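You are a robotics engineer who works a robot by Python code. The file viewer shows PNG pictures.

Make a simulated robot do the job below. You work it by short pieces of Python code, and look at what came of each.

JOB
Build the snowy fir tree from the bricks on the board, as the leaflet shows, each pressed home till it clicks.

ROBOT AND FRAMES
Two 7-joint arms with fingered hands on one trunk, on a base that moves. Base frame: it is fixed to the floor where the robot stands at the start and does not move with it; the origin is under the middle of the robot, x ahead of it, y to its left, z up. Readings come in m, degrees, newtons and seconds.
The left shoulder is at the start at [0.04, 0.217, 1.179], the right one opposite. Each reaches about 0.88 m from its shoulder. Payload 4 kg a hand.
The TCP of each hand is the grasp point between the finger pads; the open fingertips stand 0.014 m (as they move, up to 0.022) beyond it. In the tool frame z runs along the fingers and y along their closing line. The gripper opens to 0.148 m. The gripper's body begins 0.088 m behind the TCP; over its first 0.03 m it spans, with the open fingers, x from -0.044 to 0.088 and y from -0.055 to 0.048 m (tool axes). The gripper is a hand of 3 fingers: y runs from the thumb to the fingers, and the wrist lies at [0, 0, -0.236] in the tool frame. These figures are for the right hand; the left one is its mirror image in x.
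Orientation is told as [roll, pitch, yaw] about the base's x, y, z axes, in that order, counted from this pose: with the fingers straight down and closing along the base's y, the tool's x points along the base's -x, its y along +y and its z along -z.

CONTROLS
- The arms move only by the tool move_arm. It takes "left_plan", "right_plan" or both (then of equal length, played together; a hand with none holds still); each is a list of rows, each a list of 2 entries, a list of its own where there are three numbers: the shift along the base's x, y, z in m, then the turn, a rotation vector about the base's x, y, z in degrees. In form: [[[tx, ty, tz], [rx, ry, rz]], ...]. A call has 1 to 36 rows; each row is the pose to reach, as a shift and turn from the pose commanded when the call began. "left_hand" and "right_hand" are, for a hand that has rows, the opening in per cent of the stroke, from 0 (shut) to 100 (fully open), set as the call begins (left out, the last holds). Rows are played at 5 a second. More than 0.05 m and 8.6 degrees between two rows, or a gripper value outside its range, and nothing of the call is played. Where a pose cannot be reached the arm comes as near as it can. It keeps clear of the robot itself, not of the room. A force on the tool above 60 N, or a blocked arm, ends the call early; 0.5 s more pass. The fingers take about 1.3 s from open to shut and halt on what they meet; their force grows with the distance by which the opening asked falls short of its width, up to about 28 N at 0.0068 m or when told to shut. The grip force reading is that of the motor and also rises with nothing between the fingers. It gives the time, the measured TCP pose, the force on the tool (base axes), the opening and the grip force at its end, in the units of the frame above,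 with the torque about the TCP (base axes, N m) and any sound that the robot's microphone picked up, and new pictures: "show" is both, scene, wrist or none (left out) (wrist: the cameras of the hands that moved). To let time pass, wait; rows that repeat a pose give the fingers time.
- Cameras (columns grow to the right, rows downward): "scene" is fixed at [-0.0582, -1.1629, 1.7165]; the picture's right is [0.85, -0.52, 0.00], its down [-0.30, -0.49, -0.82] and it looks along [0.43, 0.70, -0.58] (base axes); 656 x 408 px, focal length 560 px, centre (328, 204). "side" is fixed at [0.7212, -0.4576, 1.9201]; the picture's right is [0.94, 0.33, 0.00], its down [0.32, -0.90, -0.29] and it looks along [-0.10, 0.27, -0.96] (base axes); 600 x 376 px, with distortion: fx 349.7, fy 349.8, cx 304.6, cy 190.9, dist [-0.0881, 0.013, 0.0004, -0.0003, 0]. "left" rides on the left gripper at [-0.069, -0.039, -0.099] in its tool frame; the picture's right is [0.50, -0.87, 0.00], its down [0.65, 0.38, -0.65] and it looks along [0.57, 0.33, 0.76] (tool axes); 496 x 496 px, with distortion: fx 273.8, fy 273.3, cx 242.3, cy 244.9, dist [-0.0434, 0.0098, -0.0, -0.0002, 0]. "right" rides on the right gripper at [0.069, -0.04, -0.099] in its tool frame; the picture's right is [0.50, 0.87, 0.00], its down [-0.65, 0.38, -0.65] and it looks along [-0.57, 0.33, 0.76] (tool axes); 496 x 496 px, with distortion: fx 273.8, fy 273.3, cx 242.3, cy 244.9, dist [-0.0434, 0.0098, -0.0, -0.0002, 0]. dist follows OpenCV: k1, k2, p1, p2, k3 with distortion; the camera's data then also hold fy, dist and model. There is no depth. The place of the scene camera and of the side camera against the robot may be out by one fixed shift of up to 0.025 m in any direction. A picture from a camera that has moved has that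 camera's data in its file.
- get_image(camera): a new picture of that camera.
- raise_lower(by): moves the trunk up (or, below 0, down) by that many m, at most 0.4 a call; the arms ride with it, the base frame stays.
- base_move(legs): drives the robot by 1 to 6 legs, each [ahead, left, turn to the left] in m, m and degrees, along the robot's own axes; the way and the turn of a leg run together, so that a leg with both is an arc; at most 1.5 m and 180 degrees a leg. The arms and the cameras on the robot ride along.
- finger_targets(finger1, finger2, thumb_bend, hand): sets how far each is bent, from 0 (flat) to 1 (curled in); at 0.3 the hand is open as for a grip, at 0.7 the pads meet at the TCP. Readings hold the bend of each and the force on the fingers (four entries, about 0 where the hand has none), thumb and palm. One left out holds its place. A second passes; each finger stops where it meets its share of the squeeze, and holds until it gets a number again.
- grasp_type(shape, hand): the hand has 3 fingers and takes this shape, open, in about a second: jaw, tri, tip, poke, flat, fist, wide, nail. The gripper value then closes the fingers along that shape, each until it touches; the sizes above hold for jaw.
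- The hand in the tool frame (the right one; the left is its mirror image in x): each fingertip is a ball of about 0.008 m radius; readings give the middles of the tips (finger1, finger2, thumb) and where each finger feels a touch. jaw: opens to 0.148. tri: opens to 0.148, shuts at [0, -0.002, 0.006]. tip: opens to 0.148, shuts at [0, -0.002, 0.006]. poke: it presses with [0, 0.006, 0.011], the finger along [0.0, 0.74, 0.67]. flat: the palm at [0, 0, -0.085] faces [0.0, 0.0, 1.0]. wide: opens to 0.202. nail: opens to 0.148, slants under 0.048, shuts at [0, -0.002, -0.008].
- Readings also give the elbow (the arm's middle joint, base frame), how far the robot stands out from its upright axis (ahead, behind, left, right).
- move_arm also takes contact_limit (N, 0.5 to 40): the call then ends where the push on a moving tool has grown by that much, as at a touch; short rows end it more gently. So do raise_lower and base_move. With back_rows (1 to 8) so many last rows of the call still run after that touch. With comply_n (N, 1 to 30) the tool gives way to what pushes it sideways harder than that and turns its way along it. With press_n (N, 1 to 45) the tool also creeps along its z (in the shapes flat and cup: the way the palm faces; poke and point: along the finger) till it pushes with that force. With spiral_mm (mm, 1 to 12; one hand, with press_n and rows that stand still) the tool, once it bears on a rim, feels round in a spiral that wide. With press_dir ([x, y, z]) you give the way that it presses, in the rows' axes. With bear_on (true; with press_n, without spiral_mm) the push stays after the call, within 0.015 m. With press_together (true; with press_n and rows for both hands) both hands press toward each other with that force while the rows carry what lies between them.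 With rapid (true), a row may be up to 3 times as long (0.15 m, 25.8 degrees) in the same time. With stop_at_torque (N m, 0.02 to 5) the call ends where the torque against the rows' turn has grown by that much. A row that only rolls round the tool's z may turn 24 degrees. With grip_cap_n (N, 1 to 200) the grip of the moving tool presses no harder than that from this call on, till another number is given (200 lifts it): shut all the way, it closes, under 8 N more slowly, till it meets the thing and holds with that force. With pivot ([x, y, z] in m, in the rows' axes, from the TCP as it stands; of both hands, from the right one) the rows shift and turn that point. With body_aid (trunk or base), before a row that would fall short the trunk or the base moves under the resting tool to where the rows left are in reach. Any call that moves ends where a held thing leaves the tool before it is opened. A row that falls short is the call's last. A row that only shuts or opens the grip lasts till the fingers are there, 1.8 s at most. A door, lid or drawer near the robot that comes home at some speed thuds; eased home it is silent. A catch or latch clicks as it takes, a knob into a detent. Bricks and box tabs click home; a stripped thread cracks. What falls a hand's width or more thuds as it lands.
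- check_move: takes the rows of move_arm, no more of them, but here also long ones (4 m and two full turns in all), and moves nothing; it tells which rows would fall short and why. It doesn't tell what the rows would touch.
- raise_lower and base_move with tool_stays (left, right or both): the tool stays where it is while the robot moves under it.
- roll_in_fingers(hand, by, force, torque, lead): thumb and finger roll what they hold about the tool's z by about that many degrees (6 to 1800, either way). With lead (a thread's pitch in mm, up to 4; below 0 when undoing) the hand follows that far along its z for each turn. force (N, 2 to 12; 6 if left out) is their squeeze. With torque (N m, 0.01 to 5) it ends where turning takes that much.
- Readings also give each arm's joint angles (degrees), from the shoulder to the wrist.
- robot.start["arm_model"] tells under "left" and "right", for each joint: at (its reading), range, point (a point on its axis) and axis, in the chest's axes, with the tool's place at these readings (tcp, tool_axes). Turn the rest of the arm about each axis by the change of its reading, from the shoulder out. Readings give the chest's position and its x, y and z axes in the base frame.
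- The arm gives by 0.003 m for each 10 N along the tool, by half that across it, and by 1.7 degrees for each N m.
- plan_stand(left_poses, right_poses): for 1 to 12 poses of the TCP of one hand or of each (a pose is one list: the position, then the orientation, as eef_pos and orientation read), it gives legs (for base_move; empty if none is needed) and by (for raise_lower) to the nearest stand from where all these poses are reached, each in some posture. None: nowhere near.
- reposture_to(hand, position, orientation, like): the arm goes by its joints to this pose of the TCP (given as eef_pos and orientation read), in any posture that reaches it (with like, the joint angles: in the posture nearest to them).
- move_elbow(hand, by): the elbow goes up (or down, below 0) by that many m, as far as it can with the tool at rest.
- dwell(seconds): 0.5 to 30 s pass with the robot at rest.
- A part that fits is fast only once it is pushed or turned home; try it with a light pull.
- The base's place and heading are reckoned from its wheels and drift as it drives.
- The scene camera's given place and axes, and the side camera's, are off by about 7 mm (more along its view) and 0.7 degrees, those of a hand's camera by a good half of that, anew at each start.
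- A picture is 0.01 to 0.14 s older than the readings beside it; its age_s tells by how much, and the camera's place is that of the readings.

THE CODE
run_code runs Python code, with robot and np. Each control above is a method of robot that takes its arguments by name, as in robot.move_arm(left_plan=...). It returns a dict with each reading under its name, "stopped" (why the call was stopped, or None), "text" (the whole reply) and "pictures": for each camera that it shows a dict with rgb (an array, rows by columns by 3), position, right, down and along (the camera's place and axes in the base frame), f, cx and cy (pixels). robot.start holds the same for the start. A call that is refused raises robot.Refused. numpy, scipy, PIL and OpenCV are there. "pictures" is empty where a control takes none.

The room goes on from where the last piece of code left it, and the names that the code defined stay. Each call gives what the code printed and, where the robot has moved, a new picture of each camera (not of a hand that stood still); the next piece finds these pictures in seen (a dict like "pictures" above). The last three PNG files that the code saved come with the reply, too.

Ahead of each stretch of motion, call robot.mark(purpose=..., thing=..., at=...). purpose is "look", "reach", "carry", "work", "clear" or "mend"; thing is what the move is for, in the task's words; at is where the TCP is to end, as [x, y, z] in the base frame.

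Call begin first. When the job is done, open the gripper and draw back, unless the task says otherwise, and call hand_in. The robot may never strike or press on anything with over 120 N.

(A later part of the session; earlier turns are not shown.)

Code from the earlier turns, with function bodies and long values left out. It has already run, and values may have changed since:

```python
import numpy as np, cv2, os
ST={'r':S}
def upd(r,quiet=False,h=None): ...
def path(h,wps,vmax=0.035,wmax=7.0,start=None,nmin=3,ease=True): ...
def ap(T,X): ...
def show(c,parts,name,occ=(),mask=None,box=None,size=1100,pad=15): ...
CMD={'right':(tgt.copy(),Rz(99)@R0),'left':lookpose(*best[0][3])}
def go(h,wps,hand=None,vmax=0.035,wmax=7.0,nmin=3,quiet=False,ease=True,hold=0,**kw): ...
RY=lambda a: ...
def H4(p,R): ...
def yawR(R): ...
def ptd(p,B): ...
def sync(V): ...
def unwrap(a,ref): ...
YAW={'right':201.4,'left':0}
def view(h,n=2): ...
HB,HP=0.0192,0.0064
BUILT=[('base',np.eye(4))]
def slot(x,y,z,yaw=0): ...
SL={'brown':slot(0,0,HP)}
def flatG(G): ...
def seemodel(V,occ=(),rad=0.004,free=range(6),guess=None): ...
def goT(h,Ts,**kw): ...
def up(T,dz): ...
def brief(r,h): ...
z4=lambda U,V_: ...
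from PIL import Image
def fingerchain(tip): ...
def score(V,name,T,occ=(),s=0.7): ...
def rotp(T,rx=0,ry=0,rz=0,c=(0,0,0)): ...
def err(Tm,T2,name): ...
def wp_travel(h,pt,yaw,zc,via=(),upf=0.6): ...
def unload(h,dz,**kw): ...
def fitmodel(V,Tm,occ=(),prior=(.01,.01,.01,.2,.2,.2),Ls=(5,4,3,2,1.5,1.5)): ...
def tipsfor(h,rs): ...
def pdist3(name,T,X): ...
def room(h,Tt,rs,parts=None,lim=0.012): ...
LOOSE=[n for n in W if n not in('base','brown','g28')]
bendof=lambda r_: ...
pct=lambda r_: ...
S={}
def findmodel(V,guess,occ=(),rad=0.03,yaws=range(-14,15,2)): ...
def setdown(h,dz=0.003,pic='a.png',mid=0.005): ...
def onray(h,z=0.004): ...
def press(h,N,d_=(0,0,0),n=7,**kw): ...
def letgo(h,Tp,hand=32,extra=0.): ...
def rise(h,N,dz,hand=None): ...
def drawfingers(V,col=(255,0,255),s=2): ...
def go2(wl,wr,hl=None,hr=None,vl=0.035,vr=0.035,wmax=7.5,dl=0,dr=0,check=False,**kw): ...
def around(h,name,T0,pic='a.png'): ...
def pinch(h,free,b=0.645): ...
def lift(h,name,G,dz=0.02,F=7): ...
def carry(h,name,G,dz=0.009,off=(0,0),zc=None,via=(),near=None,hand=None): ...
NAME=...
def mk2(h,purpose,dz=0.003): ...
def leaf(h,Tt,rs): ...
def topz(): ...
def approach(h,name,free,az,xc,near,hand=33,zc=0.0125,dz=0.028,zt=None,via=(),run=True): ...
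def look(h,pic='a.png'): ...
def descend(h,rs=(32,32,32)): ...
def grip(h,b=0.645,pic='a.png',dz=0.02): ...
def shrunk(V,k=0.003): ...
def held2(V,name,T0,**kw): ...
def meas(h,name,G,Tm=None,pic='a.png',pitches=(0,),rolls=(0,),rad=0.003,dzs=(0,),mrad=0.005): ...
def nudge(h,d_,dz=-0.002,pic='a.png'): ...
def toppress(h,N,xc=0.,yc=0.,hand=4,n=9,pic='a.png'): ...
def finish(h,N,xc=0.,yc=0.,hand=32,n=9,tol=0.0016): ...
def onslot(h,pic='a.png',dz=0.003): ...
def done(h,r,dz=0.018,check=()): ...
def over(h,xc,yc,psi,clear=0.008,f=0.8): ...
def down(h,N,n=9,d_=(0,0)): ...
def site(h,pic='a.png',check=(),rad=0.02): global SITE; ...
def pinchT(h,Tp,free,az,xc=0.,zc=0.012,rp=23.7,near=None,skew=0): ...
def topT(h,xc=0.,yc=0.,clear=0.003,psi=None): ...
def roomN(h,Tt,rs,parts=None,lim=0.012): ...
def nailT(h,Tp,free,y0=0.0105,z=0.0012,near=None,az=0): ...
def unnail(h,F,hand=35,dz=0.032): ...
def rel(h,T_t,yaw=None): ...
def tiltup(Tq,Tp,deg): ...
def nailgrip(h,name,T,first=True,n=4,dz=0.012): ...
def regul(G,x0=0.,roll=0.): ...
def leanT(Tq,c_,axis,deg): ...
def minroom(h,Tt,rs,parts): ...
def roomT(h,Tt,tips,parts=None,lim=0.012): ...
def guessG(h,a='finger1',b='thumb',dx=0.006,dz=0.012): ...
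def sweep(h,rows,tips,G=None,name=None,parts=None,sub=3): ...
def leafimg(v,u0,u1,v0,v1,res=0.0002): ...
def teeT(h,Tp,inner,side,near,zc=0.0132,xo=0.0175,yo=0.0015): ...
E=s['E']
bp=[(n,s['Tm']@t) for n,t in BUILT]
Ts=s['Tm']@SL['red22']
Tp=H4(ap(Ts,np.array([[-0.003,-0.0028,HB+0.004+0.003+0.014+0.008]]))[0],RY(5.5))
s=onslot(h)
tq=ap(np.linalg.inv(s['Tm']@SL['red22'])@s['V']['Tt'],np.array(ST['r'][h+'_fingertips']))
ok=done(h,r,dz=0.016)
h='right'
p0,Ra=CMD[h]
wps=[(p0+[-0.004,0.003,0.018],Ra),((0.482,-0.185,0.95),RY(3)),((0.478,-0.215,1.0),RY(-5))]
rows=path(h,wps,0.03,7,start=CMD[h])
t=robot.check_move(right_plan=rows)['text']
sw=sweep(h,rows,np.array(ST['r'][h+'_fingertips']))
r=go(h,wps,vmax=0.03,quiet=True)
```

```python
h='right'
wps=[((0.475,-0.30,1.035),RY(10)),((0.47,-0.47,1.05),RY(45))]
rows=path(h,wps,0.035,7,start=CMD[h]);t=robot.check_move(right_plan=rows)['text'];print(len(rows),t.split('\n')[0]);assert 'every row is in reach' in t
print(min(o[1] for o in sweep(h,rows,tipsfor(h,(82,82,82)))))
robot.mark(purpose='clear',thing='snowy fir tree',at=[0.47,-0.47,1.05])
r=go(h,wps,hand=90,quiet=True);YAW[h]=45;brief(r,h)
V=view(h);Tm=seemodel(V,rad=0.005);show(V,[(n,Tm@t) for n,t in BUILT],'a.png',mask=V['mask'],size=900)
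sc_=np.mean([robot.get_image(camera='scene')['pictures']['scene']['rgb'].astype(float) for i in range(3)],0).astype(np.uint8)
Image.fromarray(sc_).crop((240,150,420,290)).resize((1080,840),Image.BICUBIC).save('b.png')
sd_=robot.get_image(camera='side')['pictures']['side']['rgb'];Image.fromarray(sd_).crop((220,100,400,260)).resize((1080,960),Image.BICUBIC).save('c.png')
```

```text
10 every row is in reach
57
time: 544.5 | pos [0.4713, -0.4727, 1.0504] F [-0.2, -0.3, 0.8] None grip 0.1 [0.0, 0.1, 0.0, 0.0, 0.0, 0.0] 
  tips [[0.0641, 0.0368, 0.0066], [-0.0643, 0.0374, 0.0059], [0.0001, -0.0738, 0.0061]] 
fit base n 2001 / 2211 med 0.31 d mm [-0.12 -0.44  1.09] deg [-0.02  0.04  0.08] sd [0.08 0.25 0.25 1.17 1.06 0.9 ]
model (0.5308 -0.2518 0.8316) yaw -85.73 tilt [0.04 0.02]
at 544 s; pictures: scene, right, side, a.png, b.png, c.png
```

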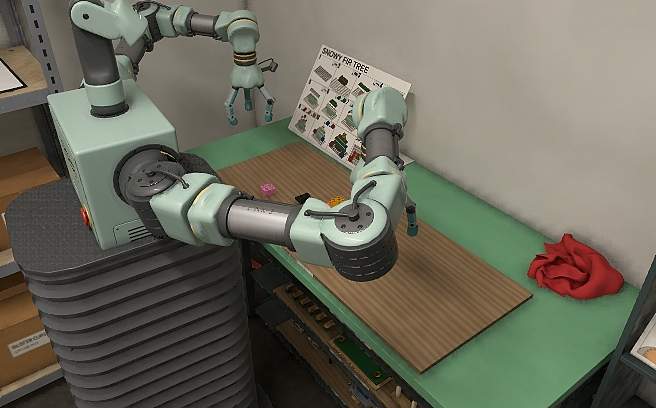

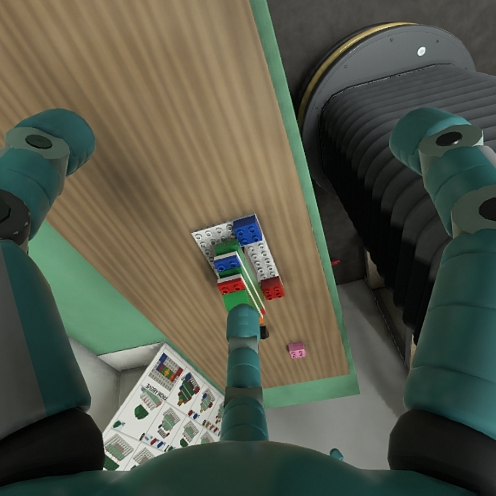

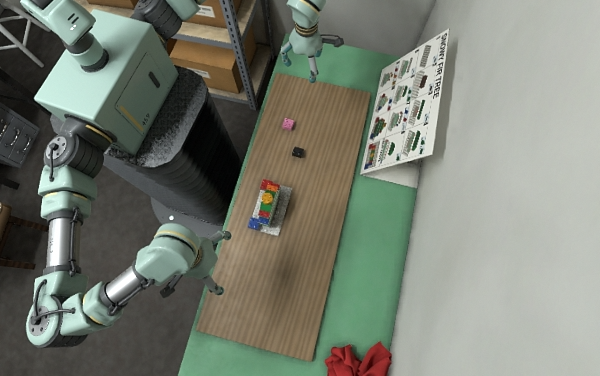

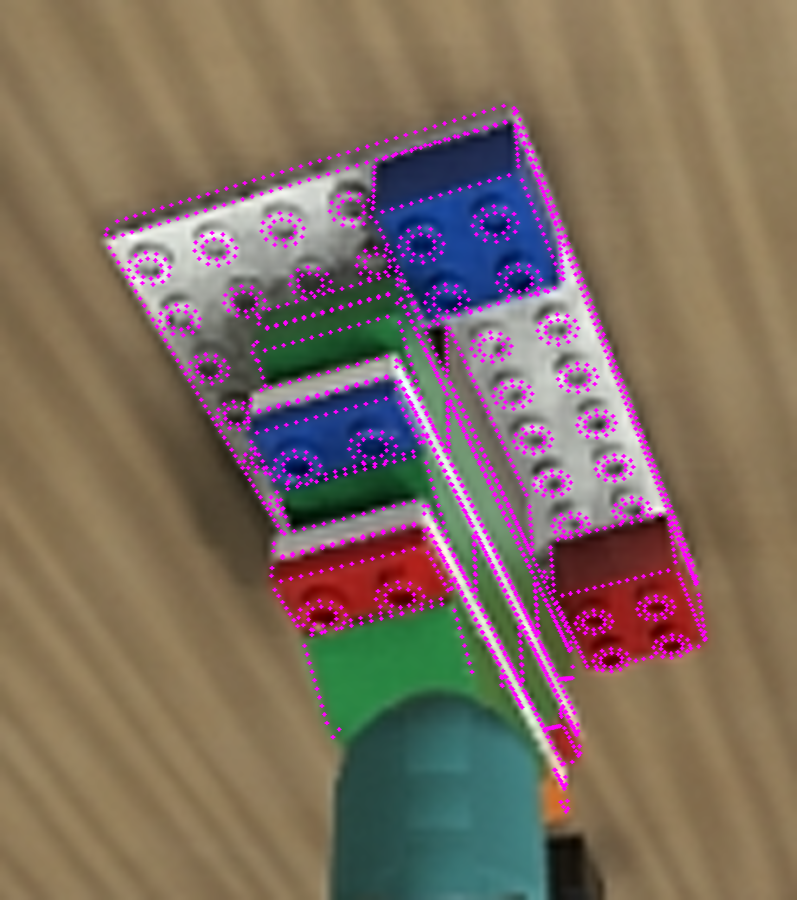

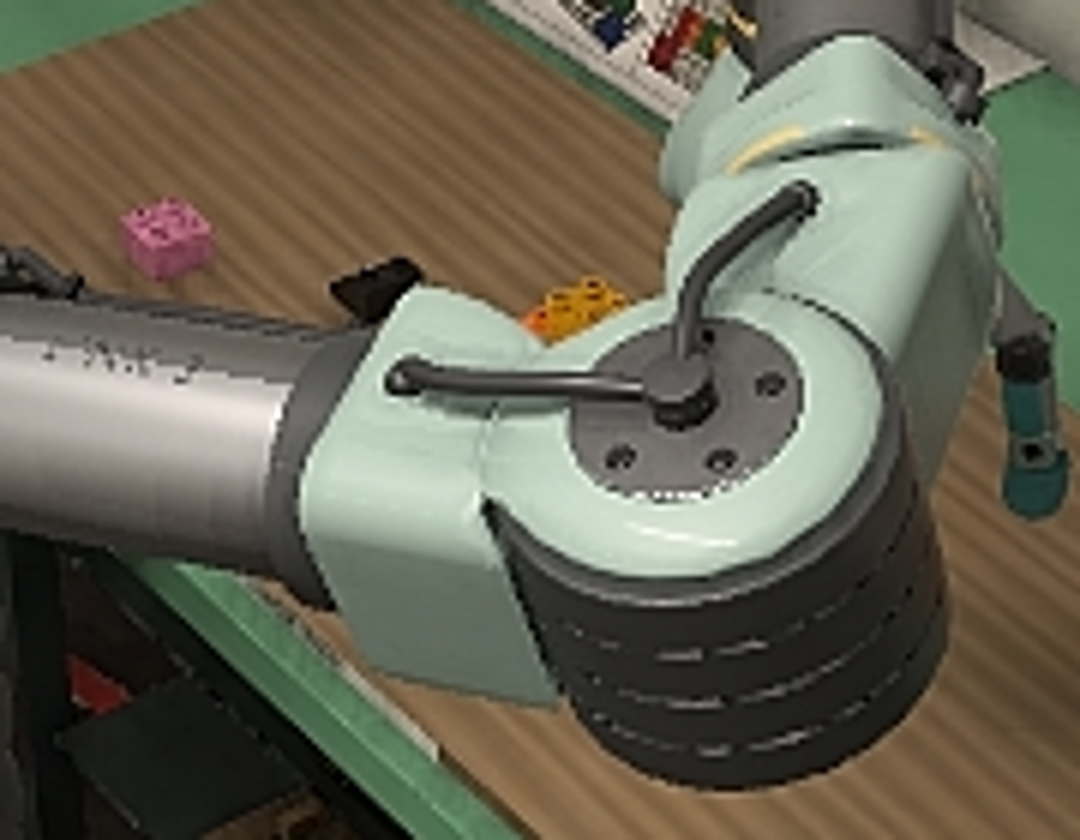

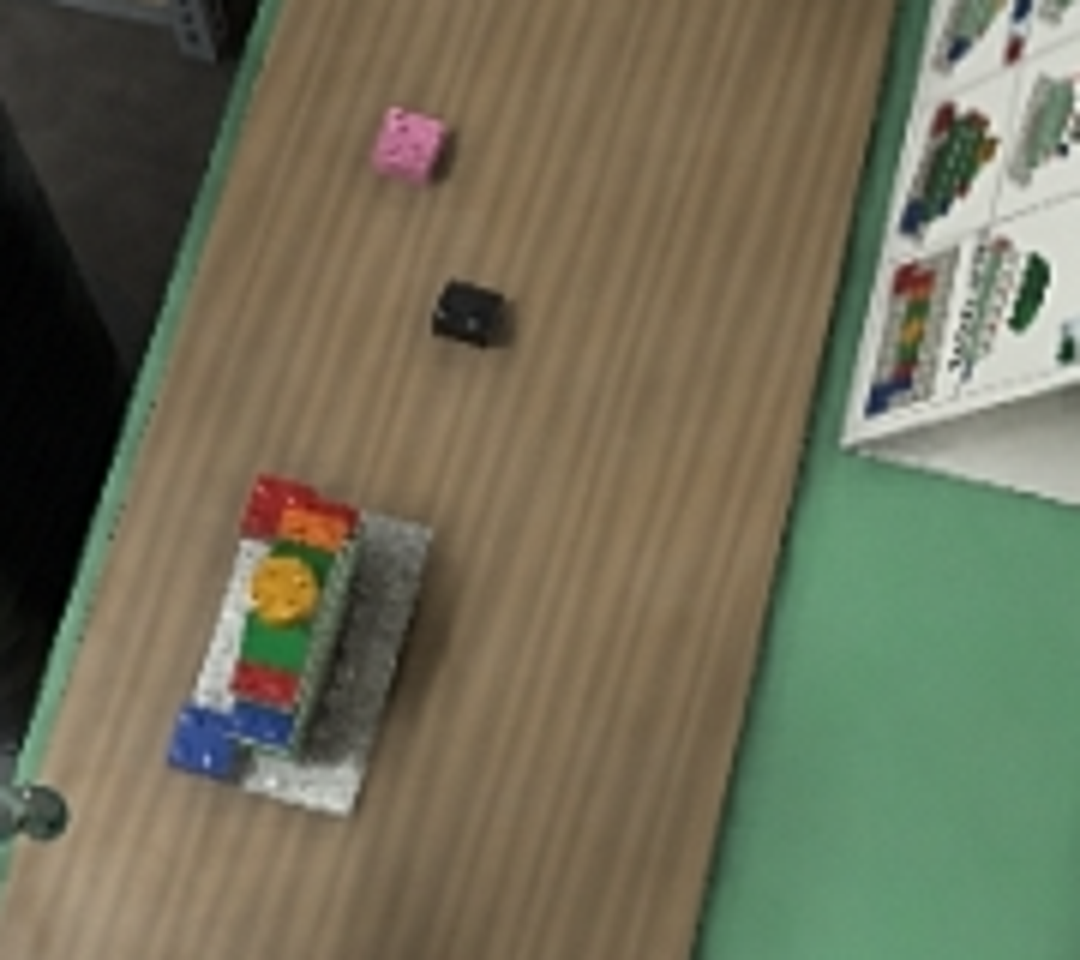

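Request:
hand_in()

```text
Handed in.
```

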